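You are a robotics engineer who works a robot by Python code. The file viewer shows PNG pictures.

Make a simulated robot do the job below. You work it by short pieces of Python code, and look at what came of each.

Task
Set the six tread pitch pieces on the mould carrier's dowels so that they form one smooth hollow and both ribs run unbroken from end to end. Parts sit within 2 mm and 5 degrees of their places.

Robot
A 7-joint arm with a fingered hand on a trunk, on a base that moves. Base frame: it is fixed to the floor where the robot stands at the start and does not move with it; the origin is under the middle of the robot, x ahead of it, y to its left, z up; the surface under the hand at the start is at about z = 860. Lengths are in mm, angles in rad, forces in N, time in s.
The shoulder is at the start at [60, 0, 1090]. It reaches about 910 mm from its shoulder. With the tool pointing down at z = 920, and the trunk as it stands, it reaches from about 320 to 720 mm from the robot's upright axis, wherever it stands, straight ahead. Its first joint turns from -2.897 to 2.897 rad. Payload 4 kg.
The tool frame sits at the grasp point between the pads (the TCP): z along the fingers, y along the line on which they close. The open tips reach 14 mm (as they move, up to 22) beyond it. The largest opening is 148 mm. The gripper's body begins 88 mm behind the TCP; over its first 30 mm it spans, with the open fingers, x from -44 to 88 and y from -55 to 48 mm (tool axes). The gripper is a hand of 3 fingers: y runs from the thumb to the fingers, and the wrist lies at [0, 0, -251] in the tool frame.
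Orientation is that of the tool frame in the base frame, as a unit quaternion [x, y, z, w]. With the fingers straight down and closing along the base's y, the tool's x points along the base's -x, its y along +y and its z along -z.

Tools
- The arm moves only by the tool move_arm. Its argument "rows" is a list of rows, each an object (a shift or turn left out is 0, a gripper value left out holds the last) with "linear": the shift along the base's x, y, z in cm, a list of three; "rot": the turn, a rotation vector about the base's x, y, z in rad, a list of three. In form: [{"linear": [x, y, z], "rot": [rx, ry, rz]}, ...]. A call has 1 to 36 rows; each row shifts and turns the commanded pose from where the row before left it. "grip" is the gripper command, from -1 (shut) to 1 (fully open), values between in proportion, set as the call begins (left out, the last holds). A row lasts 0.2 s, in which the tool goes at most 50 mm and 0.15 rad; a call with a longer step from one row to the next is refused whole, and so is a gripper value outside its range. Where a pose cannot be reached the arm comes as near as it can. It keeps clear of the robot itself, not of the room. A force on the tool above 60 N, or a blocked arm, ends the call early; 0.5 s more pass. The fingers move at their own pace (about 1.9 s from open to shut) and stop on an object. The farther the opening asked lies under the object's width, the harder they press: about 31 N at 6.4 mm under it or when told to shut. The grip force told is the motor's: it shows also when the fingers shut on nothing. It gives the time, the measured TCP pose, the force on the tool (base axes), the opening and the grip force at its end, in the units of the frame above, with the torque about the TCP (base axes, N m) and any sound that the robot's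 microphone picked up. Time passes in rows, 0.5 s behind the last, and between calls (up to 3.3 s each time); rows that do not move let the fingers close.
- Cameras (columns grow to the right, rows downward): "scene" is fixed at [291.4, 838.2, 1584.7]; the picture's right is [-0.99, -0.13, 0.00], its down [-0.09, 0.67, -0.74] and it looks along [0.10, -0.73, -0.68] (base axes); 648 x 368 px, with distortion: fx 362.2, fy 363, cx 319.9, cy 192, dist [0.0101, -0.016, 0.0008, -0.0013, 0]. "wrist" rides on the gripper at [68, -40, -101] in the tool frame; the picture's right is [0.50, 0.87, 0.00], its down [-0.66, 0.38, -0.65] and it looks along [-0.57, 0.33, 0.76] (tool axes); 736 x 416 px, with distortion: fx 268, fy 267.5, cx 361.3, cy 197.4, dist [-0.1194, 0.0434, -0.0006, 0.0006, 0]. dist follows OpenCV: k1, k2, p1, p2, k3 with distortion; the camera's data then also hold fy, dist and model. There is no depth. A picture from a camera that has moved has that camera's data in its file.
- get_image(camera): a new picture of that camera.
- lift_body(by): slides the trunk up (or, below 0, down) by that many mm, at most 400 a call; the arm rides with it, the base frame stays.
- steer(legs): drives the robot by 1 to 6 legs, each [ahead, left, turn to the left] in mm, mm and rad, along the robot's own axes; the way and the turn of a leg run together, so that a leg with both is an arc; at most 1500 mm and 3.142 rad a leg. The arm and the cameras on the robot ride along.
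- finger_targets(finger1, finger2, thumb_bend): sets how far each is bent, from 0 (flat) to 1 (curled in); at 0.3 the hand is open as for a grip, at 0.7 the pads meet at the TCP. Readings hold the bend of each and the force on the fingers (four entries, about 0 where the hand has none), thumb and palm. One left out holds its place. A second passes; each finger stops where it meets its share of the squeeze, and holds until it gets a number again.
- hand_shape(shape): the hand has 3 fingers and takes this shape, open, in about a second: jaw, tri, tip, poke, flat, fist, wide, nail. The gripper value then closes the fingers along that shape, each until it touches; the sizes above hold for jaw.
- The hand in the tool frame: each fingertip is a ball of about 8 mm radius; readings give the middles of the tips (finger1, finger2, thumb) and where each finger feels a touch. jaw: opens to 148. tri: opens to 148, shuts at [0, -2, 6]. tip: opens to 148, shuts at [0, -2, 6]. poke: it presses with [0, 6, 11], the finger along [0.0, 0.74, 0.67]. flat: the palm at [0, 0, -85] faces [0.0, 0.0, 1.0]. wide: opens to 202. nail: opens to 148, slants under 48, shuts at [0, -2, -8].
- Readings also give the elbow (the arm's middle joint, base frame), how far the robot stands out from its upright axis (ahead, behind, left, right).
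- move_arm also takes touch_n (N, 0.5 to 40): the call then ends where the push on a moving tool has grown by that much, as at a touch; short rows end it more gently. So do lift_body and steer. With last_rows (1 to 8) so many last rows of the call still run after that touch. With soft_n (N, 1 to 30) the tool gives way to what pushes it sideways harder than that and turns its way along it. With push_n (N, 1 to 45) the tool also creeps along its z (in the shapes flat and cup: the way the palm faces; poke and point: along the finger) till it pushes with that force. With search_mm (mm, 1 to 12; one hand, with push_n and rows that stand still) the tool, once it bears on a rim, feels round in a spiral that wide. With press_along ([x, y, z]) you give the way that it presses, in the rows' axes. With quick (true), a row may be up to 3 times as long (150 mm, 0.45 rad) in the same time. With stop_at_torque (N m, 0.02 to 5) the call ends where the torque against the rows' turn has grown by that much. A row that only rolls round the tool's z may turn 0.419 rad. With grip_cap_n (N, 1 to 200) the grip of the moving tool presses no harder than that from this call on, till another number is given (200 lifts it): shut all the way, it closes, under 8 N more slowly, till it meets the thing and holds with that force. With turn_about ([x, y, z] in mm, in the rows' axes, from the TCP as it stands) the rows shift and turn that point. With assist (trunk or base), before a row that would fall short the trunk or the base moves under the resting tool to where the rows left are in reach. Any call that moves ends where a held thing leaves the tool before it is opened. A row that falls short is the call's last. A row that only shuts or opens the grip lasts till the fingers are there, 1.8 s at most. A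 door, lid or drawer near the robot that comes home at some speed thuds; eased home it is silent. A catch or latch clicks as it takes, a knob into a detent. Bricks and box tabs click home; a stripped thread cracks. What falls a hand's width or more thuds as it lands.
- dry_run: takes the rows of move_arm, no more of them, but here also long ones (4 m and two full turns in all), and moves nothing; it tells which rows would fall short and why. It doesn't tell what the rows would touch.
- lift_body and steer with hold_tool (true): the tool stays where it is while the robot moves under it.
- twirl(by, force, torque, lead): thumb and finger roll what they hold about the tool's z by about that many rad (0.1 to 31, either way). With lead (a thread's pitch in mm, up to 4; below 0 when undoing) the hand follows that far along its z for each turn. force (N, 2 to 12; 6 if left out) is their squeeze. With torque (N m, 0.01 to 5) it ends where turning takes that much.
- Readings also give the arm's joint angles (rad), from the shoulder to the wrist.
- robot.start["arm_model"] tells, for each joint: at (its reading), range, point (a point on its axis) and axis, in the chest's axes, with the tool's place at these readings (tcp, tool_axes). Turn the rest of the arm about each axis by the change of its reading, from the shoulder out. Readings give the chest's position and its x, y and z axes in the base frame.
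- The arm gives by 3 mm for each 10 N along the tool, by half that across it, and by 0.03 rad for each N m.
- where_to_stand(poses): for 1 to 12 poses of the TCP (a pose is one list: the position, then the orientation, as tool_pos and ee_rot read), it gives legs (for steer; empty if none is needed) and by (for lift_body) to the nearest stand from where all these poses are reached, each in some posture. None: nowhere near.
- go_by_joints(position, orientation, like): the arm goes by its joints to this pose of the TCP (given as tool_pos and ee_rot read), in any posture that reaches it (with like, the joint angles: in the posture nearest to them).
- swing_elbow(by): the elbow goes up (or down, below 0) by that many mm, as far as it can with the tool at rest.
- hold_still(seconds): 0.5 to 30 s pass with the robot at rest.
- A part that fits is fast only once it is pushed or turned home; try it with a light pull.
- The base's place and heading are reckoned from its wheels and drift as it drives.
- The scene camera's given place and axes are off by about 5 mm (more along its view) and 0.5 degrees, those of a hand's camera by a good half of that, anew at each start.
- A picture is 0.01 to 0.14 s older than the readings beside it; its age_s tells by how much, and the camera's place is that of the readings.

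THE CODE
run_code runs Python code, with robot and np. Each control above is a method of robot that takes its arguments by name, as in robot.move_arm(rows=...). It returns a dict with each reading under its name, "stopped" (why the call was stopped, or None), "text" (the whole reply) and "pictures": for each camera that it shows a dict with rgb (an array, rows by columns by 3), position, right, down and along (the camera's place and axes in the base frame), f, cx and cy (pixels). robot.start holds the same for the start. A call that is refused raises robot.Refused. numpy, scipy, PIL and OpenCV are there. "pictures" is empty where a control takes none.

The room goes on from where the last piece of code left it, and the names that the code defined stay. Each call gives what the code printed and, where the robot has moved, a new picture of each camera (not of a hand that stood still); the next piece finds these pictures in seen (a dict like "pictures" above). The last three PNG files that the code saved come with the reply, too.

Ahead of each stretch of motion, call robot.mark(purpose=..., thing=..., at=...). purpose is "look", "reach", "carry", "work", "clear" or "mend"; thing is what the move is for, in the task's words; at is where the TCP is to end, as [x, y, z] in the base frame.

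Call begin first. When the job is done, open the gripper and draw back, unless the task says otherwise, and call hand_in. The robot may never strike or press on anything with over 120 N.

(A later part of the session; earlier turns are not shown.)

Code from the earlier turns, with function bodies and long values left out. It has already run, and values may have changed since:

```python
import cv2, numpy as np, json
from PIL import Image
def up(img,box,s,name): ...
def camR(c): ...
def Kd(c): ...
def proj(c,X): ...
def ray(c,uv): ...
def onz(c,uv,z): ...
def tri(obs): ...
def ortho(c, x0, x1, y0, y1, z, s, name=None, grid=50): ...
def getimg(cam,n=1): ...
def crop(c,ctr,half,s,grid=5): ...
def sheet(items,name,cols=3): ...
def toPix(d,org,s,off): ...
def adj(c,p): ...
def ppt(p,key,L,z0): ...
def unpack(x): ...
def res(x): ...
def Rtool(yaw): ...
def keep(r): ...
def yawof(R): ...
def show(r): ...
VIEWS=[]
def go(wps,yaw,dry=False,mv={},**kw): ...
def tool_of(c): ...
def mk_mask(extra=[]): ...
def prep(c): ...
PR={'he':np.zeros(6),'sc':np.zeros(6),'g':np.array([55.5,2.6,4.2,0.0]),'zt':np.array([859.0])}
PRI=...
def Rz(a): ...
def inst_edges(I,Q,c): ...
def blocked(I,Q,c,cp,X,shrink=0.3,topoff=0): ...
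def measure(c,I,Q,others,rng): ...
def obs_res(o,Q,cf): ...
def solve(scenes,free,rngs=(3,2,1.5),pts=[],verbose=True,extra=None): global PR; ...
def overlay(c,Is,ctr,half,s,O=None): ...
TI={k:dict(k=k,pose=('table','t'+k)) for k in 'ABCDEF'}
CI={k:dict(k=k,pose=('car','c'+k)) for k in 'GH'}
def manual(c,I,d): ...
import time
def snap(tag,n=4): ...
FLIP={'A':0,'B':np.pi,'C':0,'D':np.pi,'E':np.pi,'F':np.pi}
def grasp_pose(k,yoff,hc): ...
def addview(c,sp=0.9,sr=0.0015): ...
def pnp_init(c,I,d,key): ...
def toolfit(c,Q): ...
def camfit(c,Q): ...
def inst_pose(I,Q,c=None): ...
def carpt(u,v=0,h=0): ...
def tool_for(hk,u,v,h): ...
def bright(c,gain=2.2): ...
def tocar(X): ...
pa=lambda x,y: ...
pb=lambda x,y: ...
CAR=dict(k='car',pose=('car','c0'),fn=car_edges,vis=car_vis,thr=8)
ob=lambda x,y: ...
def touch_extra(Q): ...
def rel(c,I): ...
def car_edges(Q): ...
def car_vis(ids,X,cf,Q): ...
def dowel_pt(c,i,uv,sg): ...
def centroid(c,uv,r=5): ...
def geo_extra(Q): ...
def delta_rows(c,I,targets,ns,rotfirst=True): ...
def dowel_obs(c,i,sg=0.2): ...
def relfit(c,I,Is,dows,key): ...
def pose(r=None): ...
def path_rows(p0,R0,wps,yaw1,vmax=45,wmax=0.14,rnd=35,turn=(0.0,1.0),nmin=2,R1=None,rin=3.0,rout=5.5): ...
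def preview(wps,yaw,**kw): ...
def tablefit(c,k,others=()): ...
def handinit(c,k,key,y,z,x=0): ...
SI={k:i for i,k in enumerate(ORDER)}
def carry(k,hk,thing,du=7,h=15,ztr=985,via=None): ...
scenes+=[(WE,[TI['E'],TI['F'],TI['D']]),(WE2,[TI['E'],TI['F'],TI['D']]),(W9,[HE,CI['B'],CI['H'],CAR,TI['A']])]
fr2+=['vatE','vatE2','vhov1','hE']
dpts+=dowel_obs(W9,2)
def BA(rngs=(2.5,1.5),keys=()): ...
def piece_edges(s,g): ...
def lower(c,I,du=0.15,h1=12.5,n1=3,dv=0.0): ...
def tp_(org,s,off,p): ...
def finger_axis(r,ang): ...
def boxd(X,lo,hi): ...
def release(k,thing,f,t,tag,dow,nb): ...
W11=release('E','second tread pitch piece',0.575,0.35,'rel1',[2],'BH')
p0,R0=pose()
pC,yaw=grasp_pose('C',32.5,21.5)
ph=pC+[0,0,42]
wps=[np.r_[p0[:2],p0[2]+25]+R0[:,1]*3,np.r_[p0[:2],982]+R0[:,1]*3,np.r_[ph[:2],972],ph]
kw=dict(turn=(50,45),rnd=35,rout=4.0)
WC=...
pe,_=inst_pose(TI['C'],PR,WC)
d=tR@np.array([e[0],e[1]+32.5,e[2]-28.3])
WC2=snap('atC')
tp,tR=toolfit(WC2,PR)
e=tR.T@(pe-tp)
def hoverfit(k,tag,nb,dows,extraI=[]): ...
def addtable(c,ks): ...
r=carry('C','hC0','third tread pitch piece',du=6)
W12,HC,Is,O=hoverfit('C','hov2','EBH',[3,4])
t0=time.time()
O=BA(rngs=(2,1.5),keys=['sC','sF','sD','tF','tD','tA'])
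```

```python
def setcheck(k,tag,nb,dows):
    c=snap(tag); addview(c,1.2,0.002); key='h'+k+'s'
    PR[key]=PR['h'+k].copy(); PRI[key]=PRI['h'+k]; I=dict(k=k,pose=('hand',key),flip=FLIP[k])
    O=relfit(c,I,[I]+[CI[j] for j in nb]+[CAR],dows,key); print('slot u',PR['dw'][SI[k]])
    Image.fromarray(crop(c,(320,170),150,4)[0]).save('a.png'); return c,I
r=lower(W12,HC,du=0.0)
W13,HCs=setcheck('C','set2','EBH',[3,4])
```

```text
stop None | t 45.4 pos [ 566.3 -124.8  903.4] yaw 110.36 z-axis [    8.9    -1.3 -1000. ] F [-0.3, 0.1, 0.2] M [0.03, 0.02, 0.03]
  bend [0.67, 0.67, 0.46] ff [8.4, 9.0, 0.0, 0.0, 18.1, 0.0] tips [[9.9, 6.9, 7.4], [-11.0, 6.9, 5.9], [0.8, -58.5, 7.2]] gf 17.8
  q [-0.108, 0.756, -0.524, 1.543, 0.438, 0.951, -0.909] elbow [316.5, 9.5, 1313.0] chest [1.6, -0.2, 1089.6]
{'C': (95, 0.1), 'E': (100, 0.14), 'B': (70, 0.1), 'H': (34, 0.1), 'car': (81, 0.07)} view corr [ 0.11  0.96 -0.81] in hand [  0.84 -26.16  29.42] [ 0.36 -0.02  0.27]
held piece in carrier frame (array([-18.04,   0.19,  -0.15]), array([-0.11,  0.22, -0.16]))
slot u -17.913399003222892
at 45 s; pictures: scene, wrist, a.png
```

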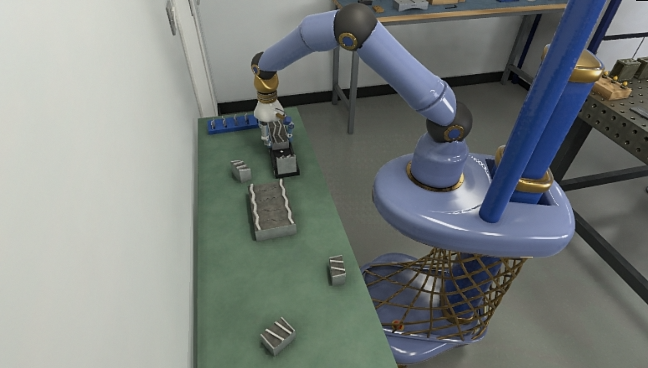

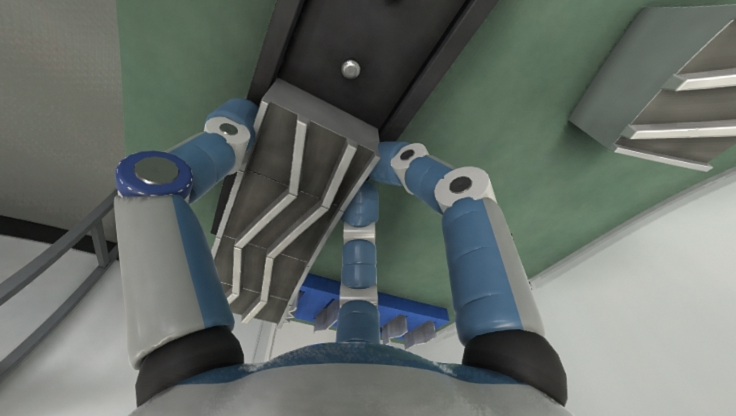

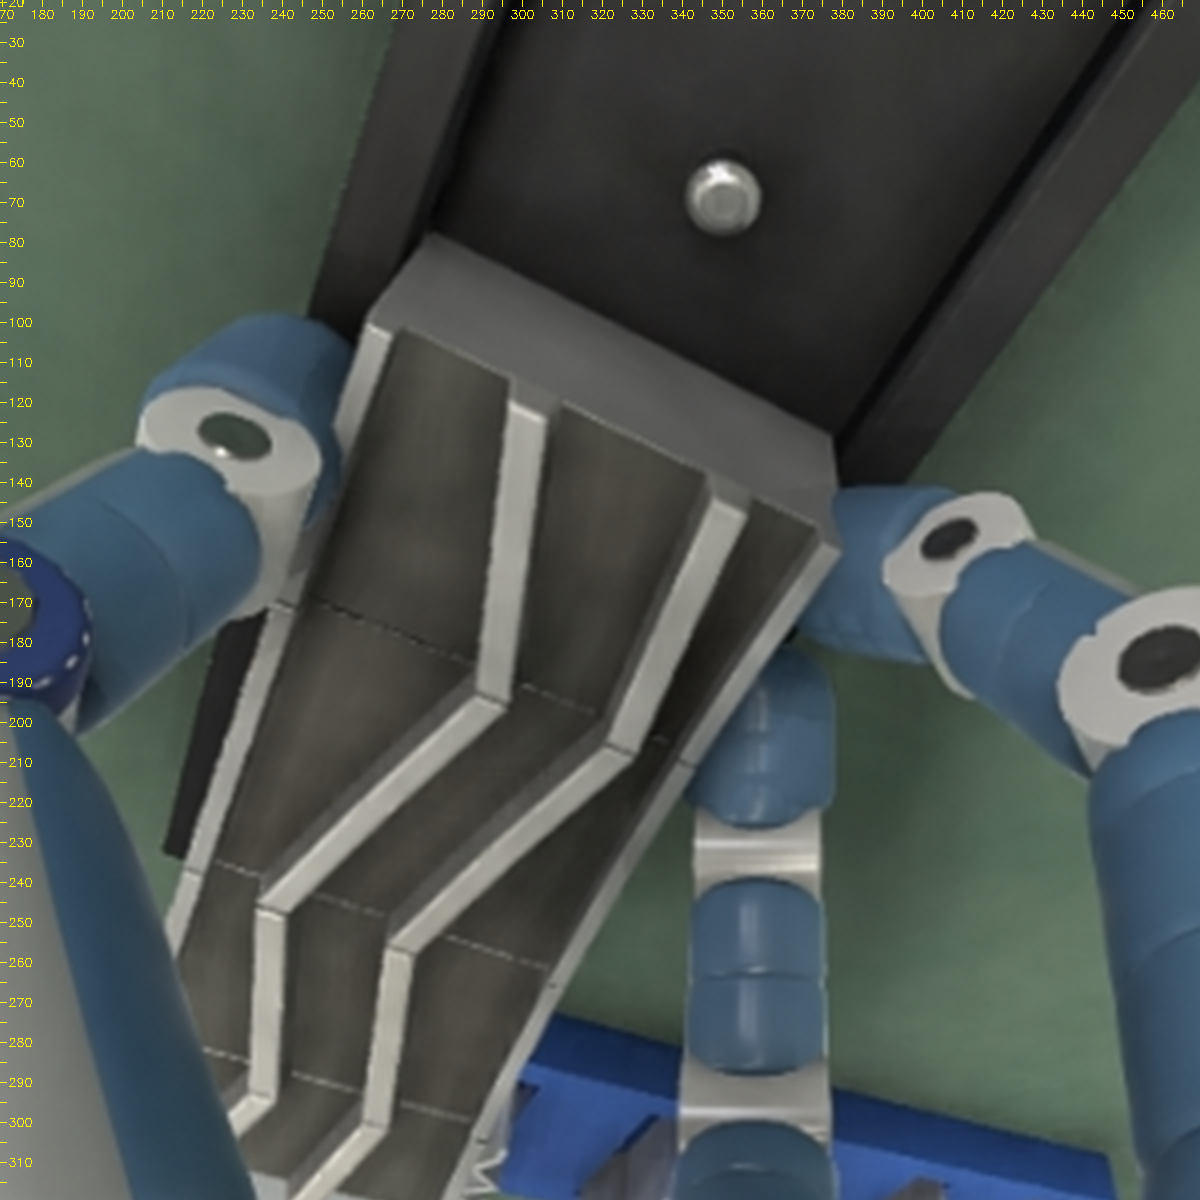

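```python
def goto_piece(k,thing,yoff,hc,ztr=982):
    p0,R0=pose(); p,yaw=grasp_pose(k,yoff,hc)
    wps=[np.r_[p0[:2],p0[2]+25]+R0[:,1]*2,np.r_[p0[:2],ztr]+R0[:,1]*2,np.r_[p[:2],ztr-12],p]; kw=dict(turn=(50,70),rnd=35)
    if not preview(wps,yaw,**kw): return None
    robot.mark(purpose='reach',thing=thing,at=[float(a) for a in p])
    return go(wps,yaw,**kw)
W14=release('C','third tread pitch piece',0.60,0.315,'rel2',[3,4],'EBH')
if abs(PR['cC'][1])<1.5:
    r=goto_piece('F','fourth tread pitch piece',30.0,22)
    WF=snap('atF'); O=tablefit(WF,'F')
    Image.fromarray(overlay(WF,[TI['F']],(320,140),120,4,O)).save('b.png')
```

```text
stop None | t 46.5 pos [ 566.9 -126.3  902.9] yaw 110.36 z-axis [    7.7    -2.9 -1000. ] F [-0.6, -0.2, -0.3] M [-0.03, -0.02, -0.01]
  bend [0.6, 0.6, 0.32] ff [0.0, 0.1, 0.0, 0.0, 0.0, 0.0] tips [[23.6, 13.8, 6.3], [-22.5, 14.4, 6.3], [0.3, -84.2, 4.7]] gf 0.0
  q [-0.108, 0.757, -0.524, 1.543, 0.438, 0.951, -0.908] elbow [314.6, 8.8, 1309.5] chest [1.7, -0.3, 1089.5]
C seated: du,dv [0.08 0.26] yaw -0.19291093244073504 {'C': 0.13, 'E': 0.12, 'B': 0.12, 'H': 0.13, 'car': 0.1}
[[568, -126, 917, 110], [569, -126, 946, 110], [565, -108, 981, 112], [556, -65, 981, 114], [547, -22, 980, 116], [538, 21, 979, 118], [529, 63, 979, 120], [520, 106, 978, 121], [511, 149, 977, 123], [502, 192, 976, 125], [493, 235, 975, 127], [484, 278, 975, 129], [475, 320, 974, 131], [466, 363, 973, 133], [457, 406, 972, 135], [448, 449, 971, 137], [439, 492, 971, 138], [432, 524, 955, 140], [431, 528, 926, 140], [431, 528, 904, 140], [431, 528, 891, 140], [431, 528, 886, 140]]
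every row is in reach
fingertips at the last pose, as now bent (base frame): [[422.0, 554.0, 880.0], [458.0, 525.0, 880.0], [377.0, 464.0, 881.0]]
stop None | t 51.4 pos [431.2 529.3 885.6] yaw 140.23 z-axis [   -8.2     0.8 -1000. ] F [0.4, -1.0, 0.1] M [0.01, -0.01, 0.04]
  bend [0.6, 0.6, 0.32] ff [0.0, 0.1, 0.0, 0.0, 0.0, 0.1] tips [[23.4, 12.5, 5.9], [-22.5, 14.4, 6.3], [-0.1, -83.3, 5.3]] gf 0.0
  q [-1.051, 1.19, -0.3, 0.658, 0.295, 1.321, -0.016] elbow [230.7, 279.7, 1182.9] chest [1.6, -0.1, 1090.3]
piece in tool frame [ -1.07 -29.73  27.47] yaw diff 0.10350908167774264 corr [-0.33  0.58  0.23]
at 51 s; pictures: scene, wrist, b.png
```

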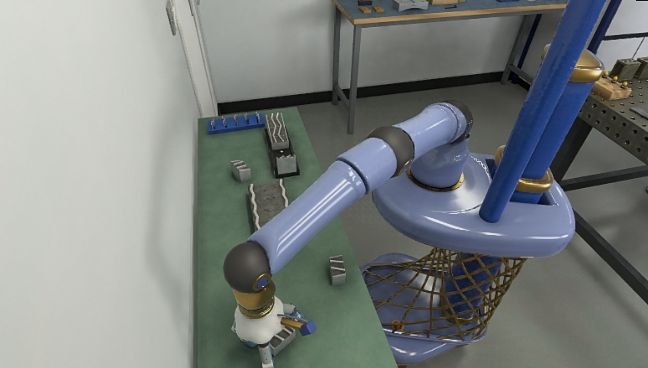

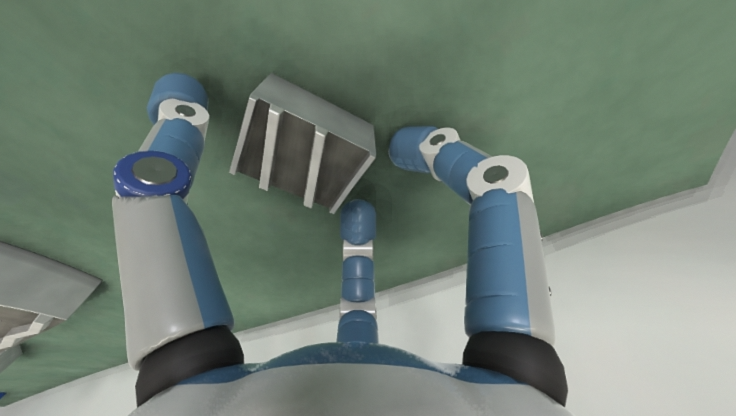

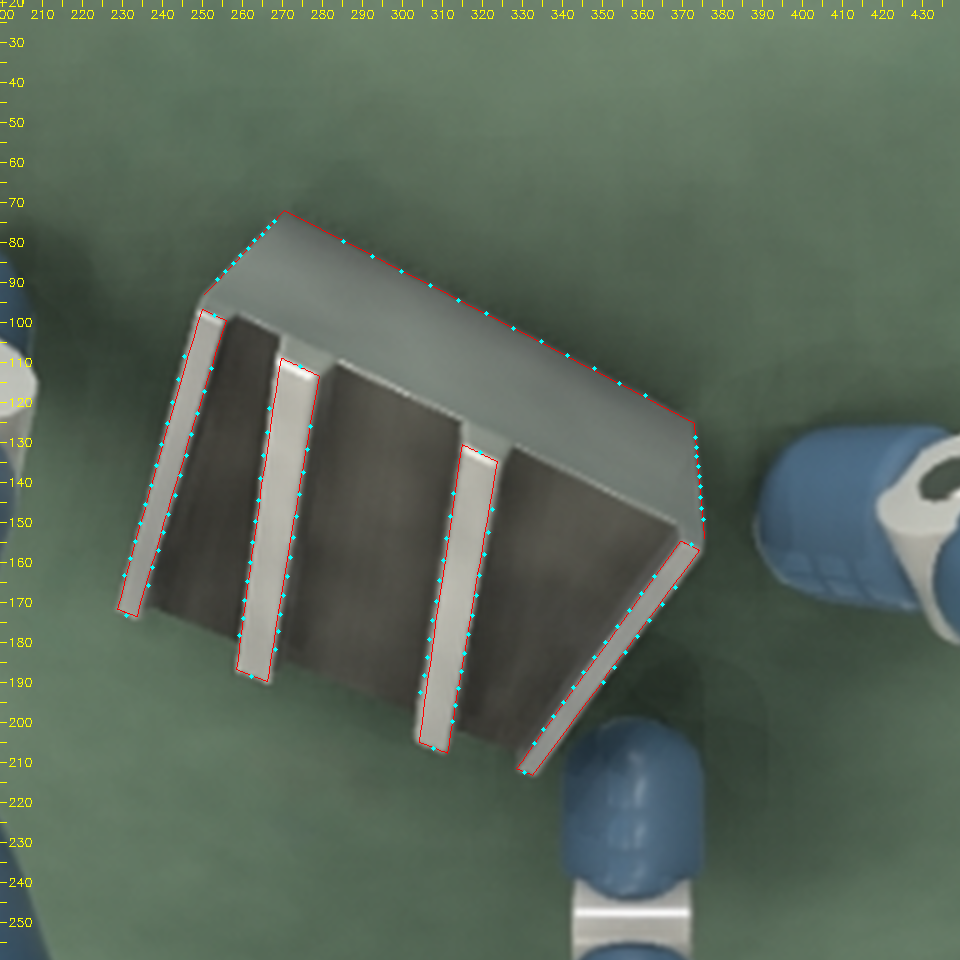

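```python
r=keep(robot.finger_targets(finger1=0.68,finger2=0.68,thumb_bend=0.445)); show(r); print(r.get('touch'))
WF3=snap('gripF'); HF0,O=handinit(WF3,'F','hF0',-25,27.5,-1)
Image.fromarray(overlay(WF3,[HF0],(320,150),120,4,O)).save('a.png')
```

```text
stop None | t 52.6 pos [431.2 529.2 886.1] yaw 140.23 z-axis [   -5.6     2.  -1000. ] F [-1.6, -1.1, 1.4] M [0.01, -0.04, 0.02]
  bend [0.66, 0.66, 0.45] ff [6.4, 6.9, 0.1, 0.0, 13.8, 0.0] tips [[11.4, 9.5, 7.0], [-10.5, 9.8, 6.2], [-0.7, -56.3, 4.3]] gf 13.5
  q [-1.051, 1.189, -0.3, 0.661, 0.293, 1.319, -0.016] elbow [227.8, 275.4, 1185.1] chest [-0.0, -0.6, 1090.1]
[[10.8, 4.2, 5.6], [-11.8, 5.0, 7.2], [0.1, -51.1, 4.6]]
in hand [ -0.78 -25.01  26.22] [3.91 0.12 0.1 ] [(102, 0.18)]
at 53 s; pictures: scene, wrist, a.png
```

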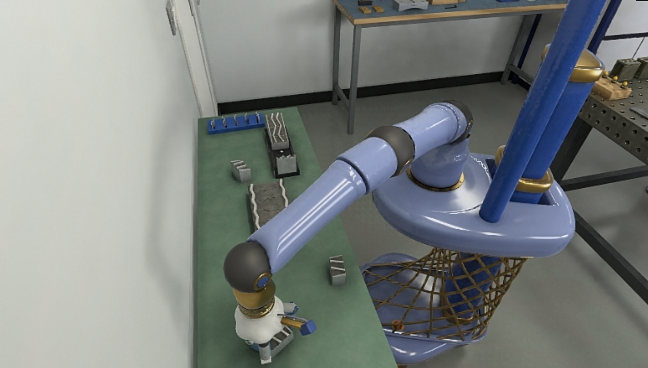

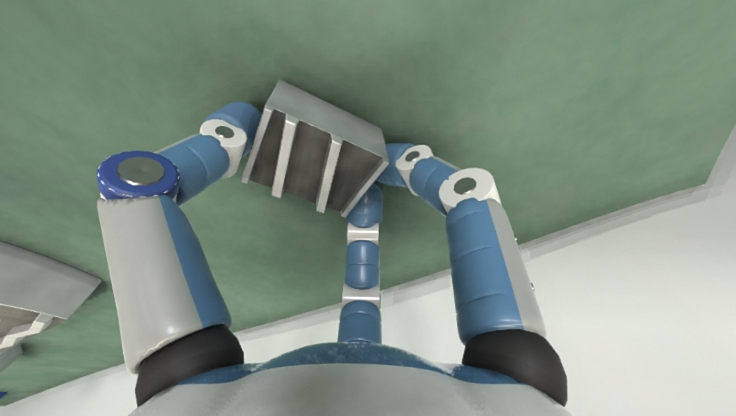

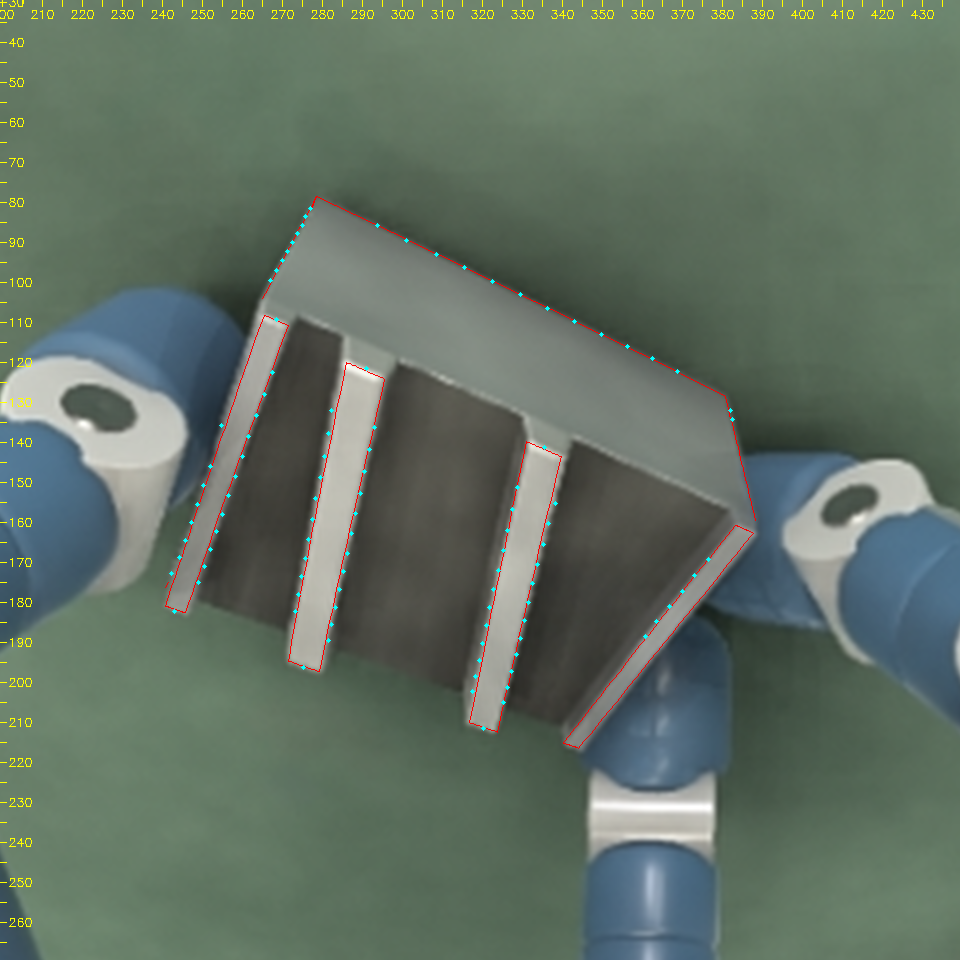

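```python
PR['hF0'][3]=np.radians(2.5); PR['hF0'][2]+=0.6; PR['hF0'][1]+=0.3
r=carry('F','hF0','fourth tread pitch piece',du=6,via=15)
W15,HF,Is,O=hoverfit('F','hov3','CEB',[4,5])
addtable(WF,'F')
Image.fromarray(overlay(W15,Is+[CI['G']],(330,150),150,4,O)).save('a.png')
```

```text
[[431, 528, 900, 140], [431, 528, 929, 140], [432, 522, 970, 138], [439, 484, 985, 136], [447, 442, 985, 134], [455, 399, 985, 132], [463, 357, 985, 130], [471, 315, 985, 128], [479, 272, 985, 126], [487, 230, 985, 124], [495, 188, 985, 122], [502, 146, 985, 120], [510, 103, 985, 118], [518, 61, 985, 116], [526, 19, 985, 114], [534, -24, 985, 112], [541, -60, 978, 111], [545, -76, 955, 111], [547, -80, 934, 111], [548, -83, 922, 111], [548, -84, 917, 111]]
every row is in reach
fingertips at the last pose, as now bent (base frame): [[554.0, -69.0, 910.0], [562.0, -90.0, 910.0], [496.0, -103.0, 911.0]]
stop None | t 57.2 pos [547.3 -83.3 917.1] yaw 110.94 z-axis [  39.    14.4 -999.1] F [0.2, -0.2, -2.0] M [0.05, -0.03, -0.01]
  bend [0.68, 0.68, 0.43] ff [9.1, 9.7, 0.0, 0.0, 18.9, 0.1] tips [[10.6, 6.5, 5.0], [-10.2, 6.1, 5.2], [0.0, -60.6, 6.5]] gf 19.0
  q [-0.208, 0.649, -0.531, 1.693, 0.438, 0.88, -0.873] elbow [287.1, 28.7, 1341.3] chest [0.2, -0.8, 1089.6]
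{'F': (13, 0.05), 'C': (83, 0.12), 'E': (98, 0.12), 'B': (53, 0.14), 'car': (98, 0.08)} view corr [-0.73  0.51  0.18] in hand [ -0.89 -24.42  27.56] [0.43 0.05 0.24]
held piece in carrier frame (array([26.06, -0.67, 13.56]), array([-1.99,  0.12,  0.3 ]))
at 57 s; pictures: scene, wrist, a.png
```

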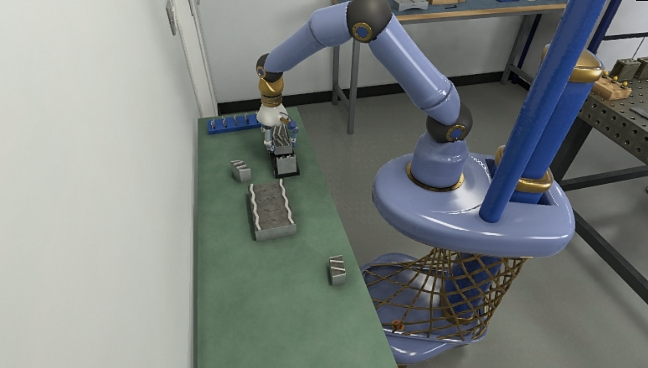

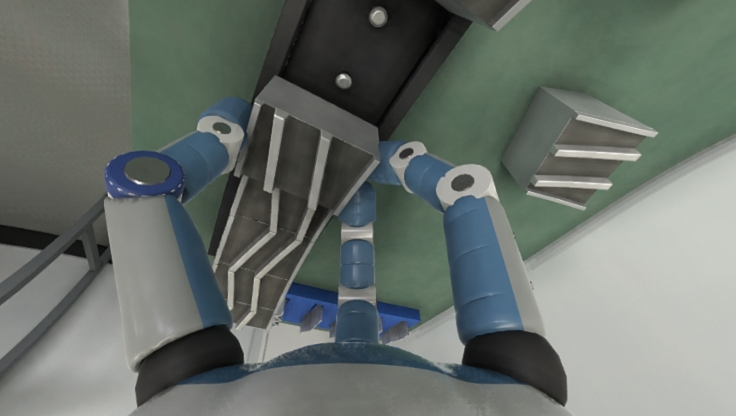

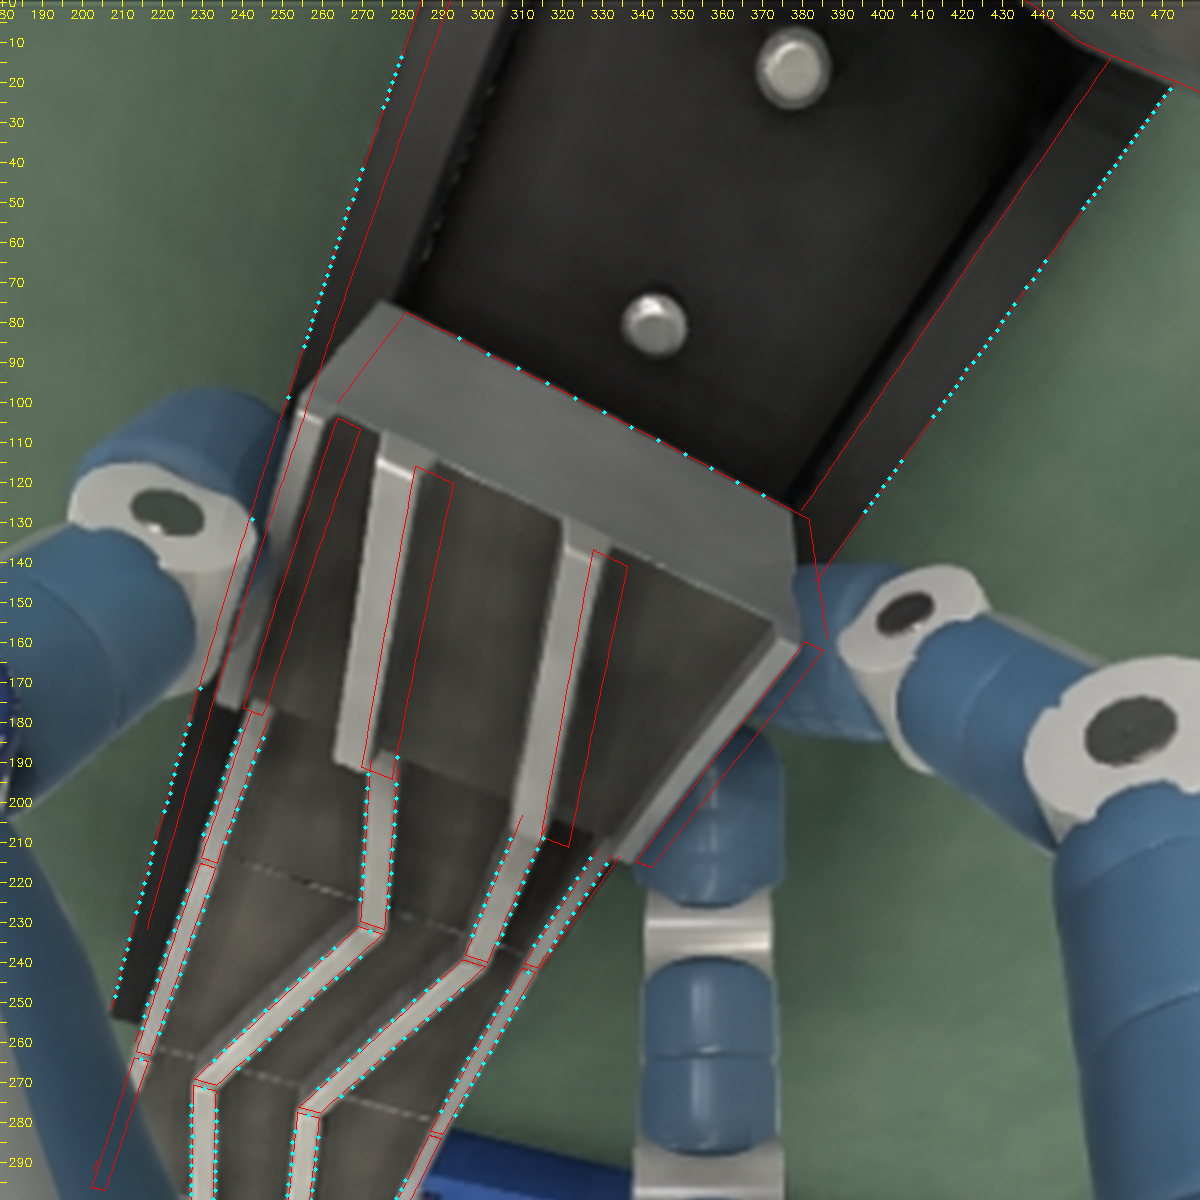

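```python
HF,O=handinit(W15,'F','hF',-27.8,27.5,-0.9)
Is[0].update(HF); HF=Is[0]; scenes[-2][1].extend([CI['G'],TI['A']])
O=relfit(W15,HF,Is,[4,5],'hF')
t0=time.time(); O=BA(rngs=(2,1.5),keys=['sF','sD','sA','sG','tD','tA','hF']); print(time.time()-t0); print(rel(W15,HF))
Image.fromarray(overlay(W15,Is+[CI['G']],(330,150),150,4,O)).save('a.png')
Image.fromarray(overlay(W15,[TI['A']],(580,145),90,5,O)).save('b.png')
c=snap('chk',1); print(np.abs(c['rgb'].astype(float)-W15['rgb']).mean(),c['tl'][0]-W15['tl'][0]); VIEWS.pop()
```

```text
in hand [ -0.47 -27.65  26.85] [ 0.6  -1.3   0.03] [(99, 0.17)]
{'F': (99, 0.17), 'C': (85, 0.12), 'E': (98, 0.12), 'B': (53, 0.14), 'car': (96, 0.08)} view corr [-0.73  0.51  0.18] in hand [ -0.47 -27.65  26.85] [ 0.6  -1.31  0.03]
held piece in carrier frame (array([26.48,  2.59, 14.13]), array([-1.82, -1.25,  0.12]))
he [ 1.721  1.417 -1.149 -0.003  0.001  0.002]
zt [857.713]
car [ 535.931 -118.372    1.936  873.607]
dw [-93.109 -56.907 -17.831  21.247  57.376  90.164]
gap [0.715]
g [55.872  2.37   3.858  2.037  0.754]
sF [ 41.632  32.108  28.878 -16.849 -10.005   2.116  12.935]
sD [ 29.187  38.887  32.634  -5.126 -16.824  16.76    2.246]
sA [ 35.01   38.226  50.895 -16.727  -6.001   5.344  13.962]
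sG [ 17.741  52.253  60.115  -5.977 -15.969  14.096   4.096]
tD [308.798 334.735   0.235]
tA [630.536  14.936   0.778]
hF [ -0.528 -27.661  26.966   0.009  -0.017   0.004]
114.6962149143219
(array([26.47,  2.55, 14.03]), array([-1.89, -0.9 ,  0.3 ]))
6.5416601344760315 [0. 0. 0.]
at 57 s; pictures: a.png, b.png
```

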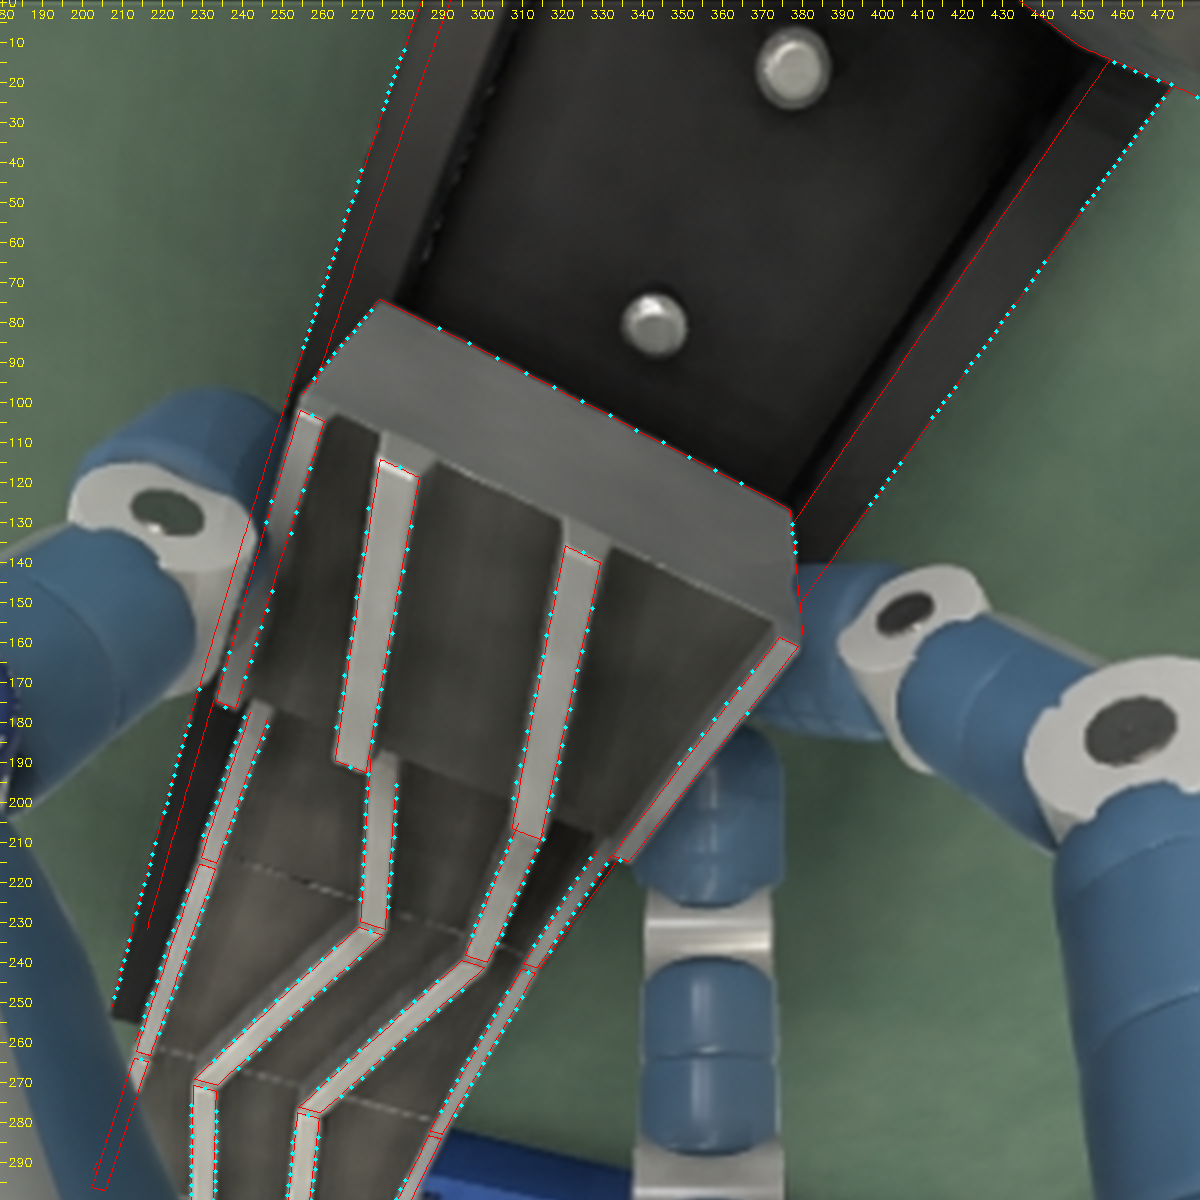

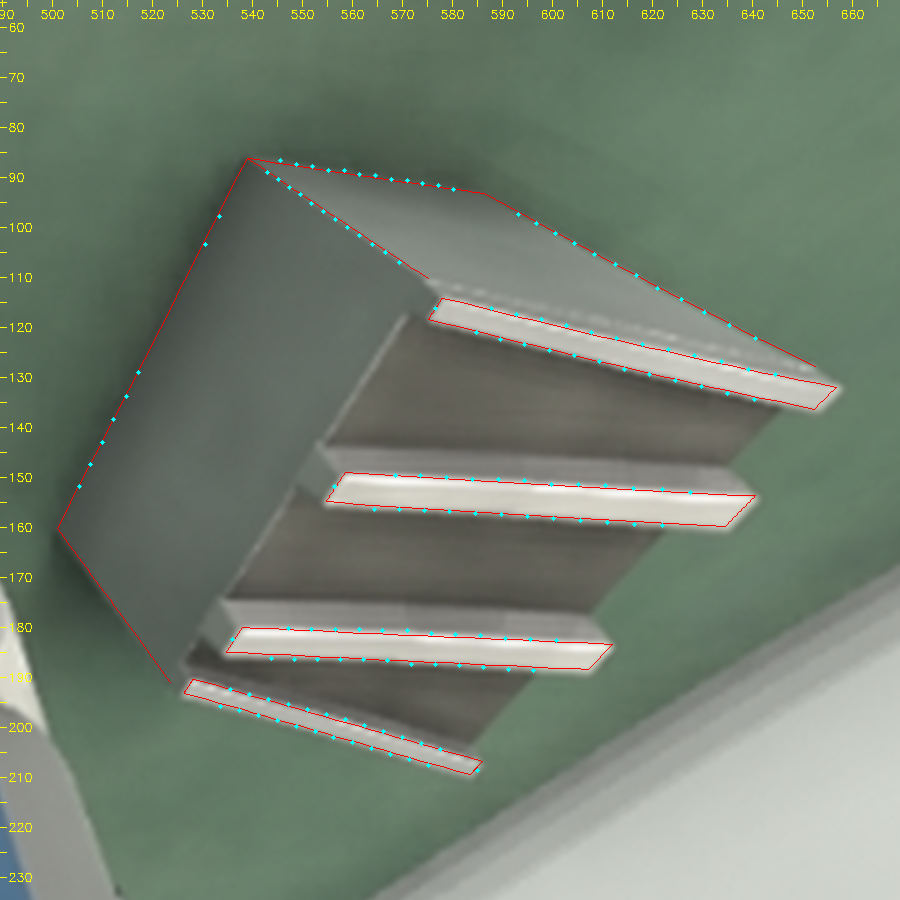

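```python
c=snap('hov3'); VIEWS.pop(); VIEWS.append(W15)
PR['hX']=PR['hF'].copy(); PRI['hX']=PRI['hF']; IX=dict(k='F',pose=('hand','hX'),flip=np.pi)
solve([(c,[IX])],['hX'],rngs=(3,1.5),verbose=False); dd=PR['hX']-PR['hF']; print(dd[:3],np.degrees(dd[3:]))
if np.abs(dd[:3]).max()<0.4:
    r=lower(W15,HF,du=0.1)
    W16,HFs=setcheck('F','set3','CEB',[4,5])
```

```text
[-0.  0. -0.] [-0.  0.  0.]
stop None | t 59.3 pos [554.3 -86.3 901.7] yaw 110.61 z-axis [  16.4  -11.4 -999.8] F [0.1, -2.0, 0.8] M [-0.02, 0.07, 0.08]
  bend [0.68, 0.68, 0.43] ff [9.1, 10.0, 0.1, 0.0, 19.3, 0.0] tips [[10.6, 6.5, 5.0], [-11.3, 6.3, 6.3], [0.0, -60.6, 6.5]] gf 19.4
  q [-0.206, 0.703, -0.529, 1.656, 0.428, 0.883, -0.85] elbow [303.0, 30.2, 1328.2] chest [0.2, -0.9, 1089.6]
{'F': (103, 0.13), 'C': (100, 0.14), 'E': (87, 0.11), 'B': (40, 0.13), 'car': (79, 0.06)} view corr [-0.63  0.58  0.5 ] in hand [ -0.8  -27.76  26.88] [ 0.52 -0.9   0.27]
held piece in carrier frame (array([21.37,  0.13, -0.08]), array([-0.14, -0.02,  0.08]))
slot u 21.247403566100957
at 59 s; pictures: scene, wrist, a.png
```

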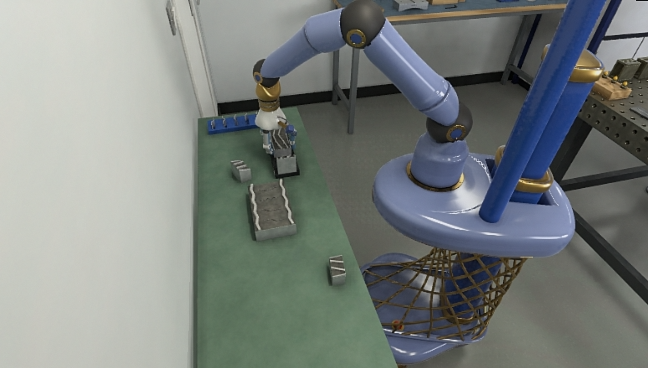

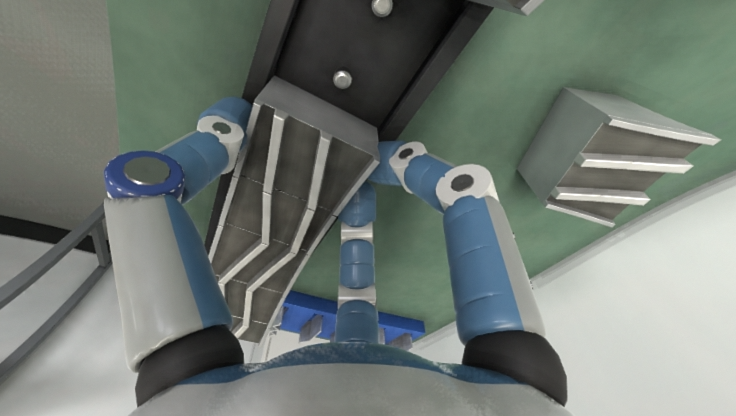

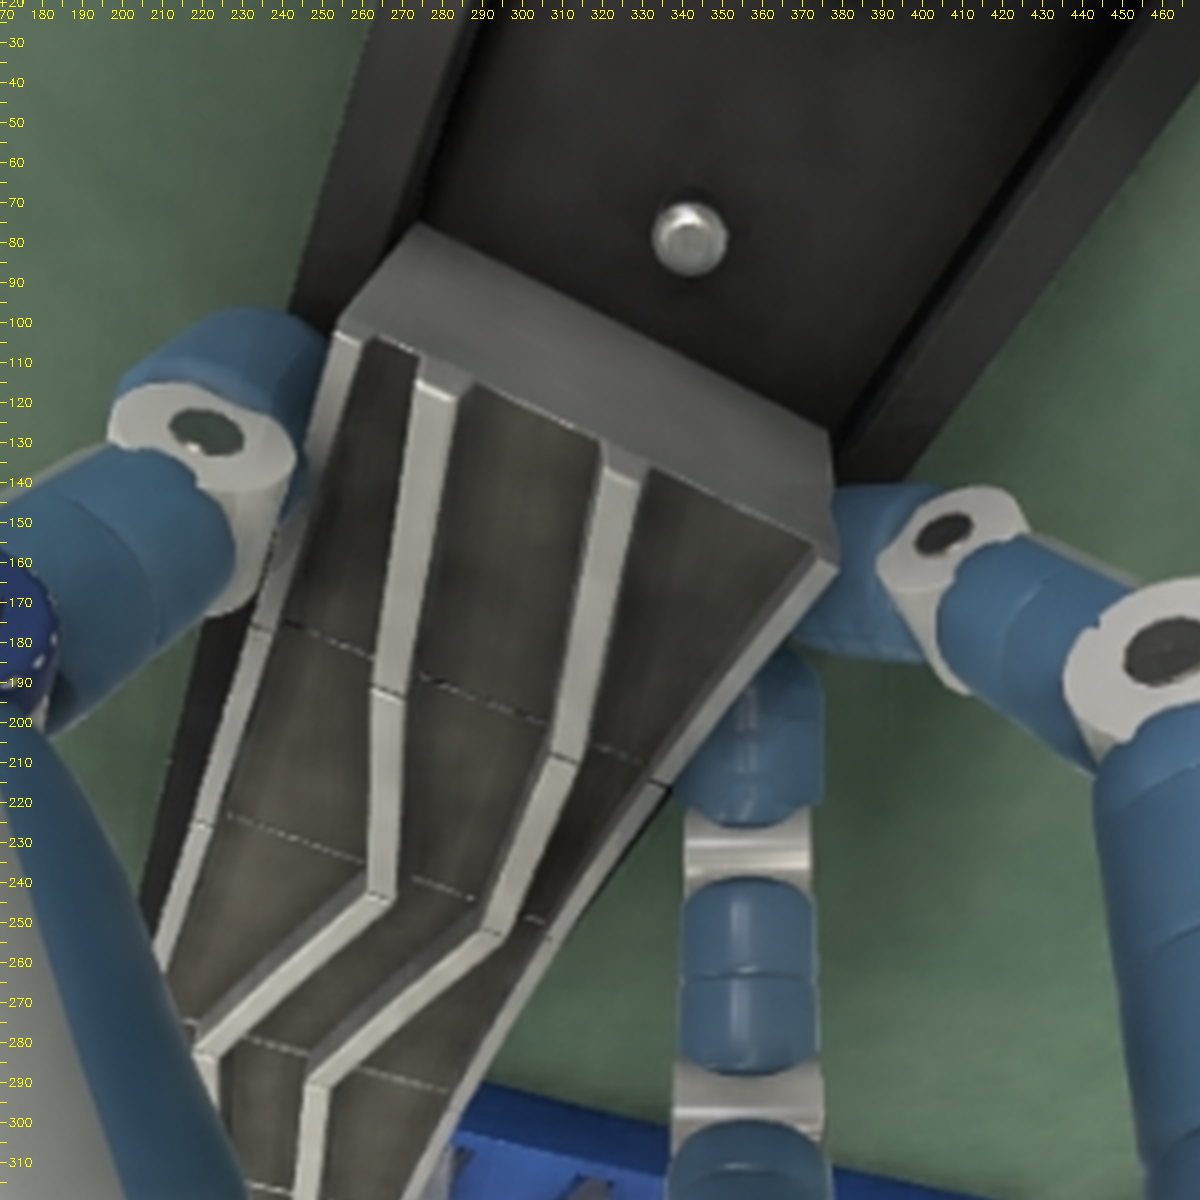

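```python
W17=release('F','fourth tread pitch piece',0.61,0.315,'rel3',[4,5],'CEB')
if abs(PR['cF'][1])<1.5:
    r=goto_piece('D','fifth tread pitch piece',31.0,25)
    WD=snap('atD'); O=tablefit(WD,'D')
    Image.fromarray(overlay(WD,[TI['D']],(320,140),120,4,O)).save('b.png')
```

```text
stop None | t 60.5 pos [552.2 -87.1 901.2] yaw 110.68 z-axis [  14.8  -10.2 -999.8] F [0.2, -0.6, -0.5] M [-0.02, -0.02, 0.03]
  bend [0.61, 0.61, 0.31] ff [0.0, 0.1, 0.1, 0.1, 0.0, 0.0] tips [[21.9, 12.7, 6.2], [-22.1, 11.6, 5.9], [0.5, -84.6, 5.0]] gf 0.0
  q [-0.206, 0.703, -0.529, 1.658, 0.428, 0.881, -0.85] elbow [299.4, 30.8, 1325.8] chest [0.1, -0.7, 1089.6]
F seated: du,dv [0.16 0.25] yaw -0.31373069190531744 {'F': 0.15, 'C': 0.13, 'E': 0.12, 'B': 0.14, 'car': 0.09}
[[554, -87, 914, 111], [555, -87, 942, 111], [548, -74, 979, 116], [527, -38, 981, 123], [506, -1, 980, 129], [486, 36, 979, 136], [465, 73, 978, 142], [444, 110, 977, 149], [423, 147, 976, 155], [403, 185, 975, 162], [382, 222, 974, 168], [361, 259, 973, 175], [340, 296, 972, 181], [320, 333, 971, 188], [304, 361, 956, 193], [302, 365, 927, 193], [302, 365, 907, 193], [302, 365, 894, 193], [302, 365, 889, 193]]
every row is in reach
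fingertips at the last pose, as now bent (base frame): [[278.0, 373.0, 883.0], [321.0, 382.0, 883.0], [322.0, 283.0, 884.0]]
stop None | t 64.8 pos [301.9 365.3 888.6] yaw 193.21 z-axis [   -0.2     2.  -1000. ] F [-0.4, 0.1, 0.0] M [0.0, 0.0, 0.02]
  bend [0.61, 0.61, 0.33] ff [0.0, 0.1, 0.1, 0.0, 0.0, 0.0] tips [[21.9, 12.7, 6.2], [-22.8, 13.2, 6.4], [0.0, -83.6, 5.0]] gf 0.1
  q [-1.073, 0.531, -0.112, 1.911, 0.089, 0.703, -0.894] elbow [160.7, 174.6, 1363.9] chest [0.1, -1.2, 1089.4]
piece in tool frame [  0.47 -31.09  30.36] yaw diff 0.040362394910744115 corr [-1.17 -0.01 -0.32]
at 65 s; pictures: scene, wrist, b.png
```

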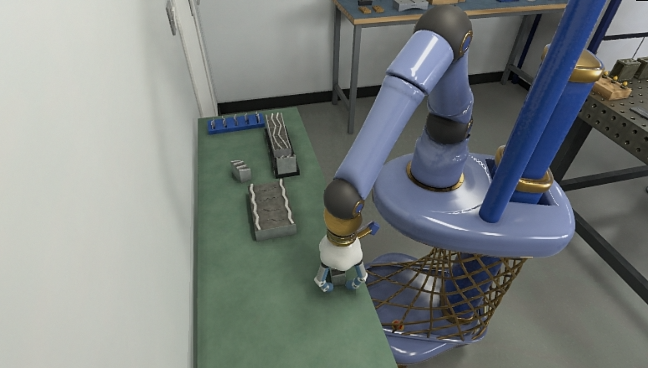

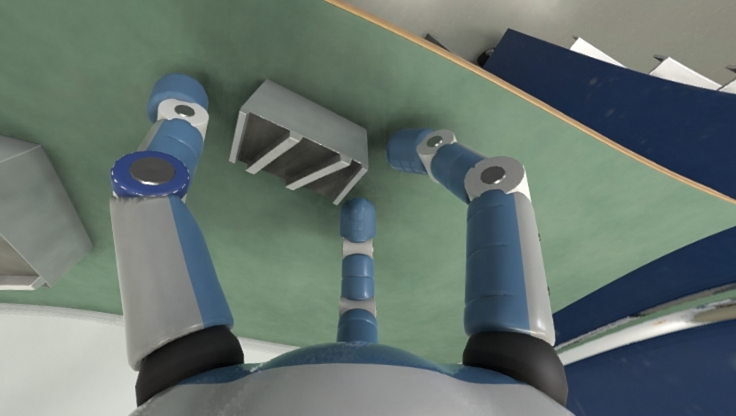

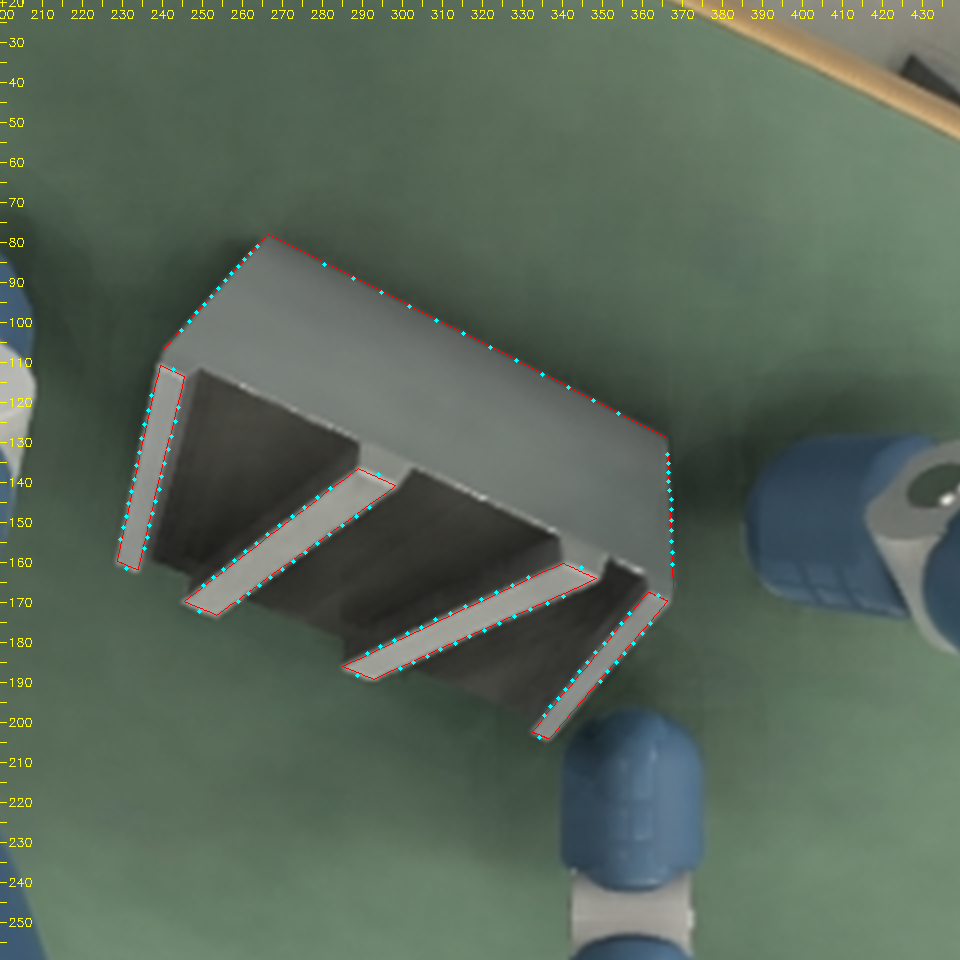

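```python
r=keep(robot.finger_targets(finger1=0.688,finger2=0.688,thumb_bend=0.44)); show(r); print(r.get('touch'))
WD3=snap('gripD'); tt=np.array(r['touch']); HD0,O=handinit(WD3,'D','hD0',(tt[:2,1].mean()+tt[2,1])/2-1,30,0.5)
Image.fromarray(overlay(WD3,[HD0],(320,150),120,4,O)).save('a.png')
```

```text
stop None | t 66.0 pos [301.9 365.3 889. ] yaw 193.21 z-axis [   -0.5     4.  -1000. ] F [-0.4, 0.1, 0.1] M [0.02, 0.03, 0.02]
  bend [0.66, 0.66, 0.45] ff [7.2, 6.9, 0.1, 0.1, 14.6, 0.0] tips [[10.3, 10.3, 6.8], [-11.5, 11.0, 7.2], [0.2, -56.7, 3.9]] gf 14.7
  q [-1.073, 0.529, -0.11, 1.911, 0.089, 0.703, -0.894] elbow [160.7, 174.6, 1363.9] chest [-0.0, -1.2, 1089.4]
[[10.2, 5.1, 5.9], [-12.0, 4.9, 6.5], [-0.2, -50.9, 4.5]]
in hand [  0.22 -24.68  28.58] [ 4.78  0.58 -0.45] [(112, 0.16)]
at 66 s; pictures: scene, wrist, a.png
```

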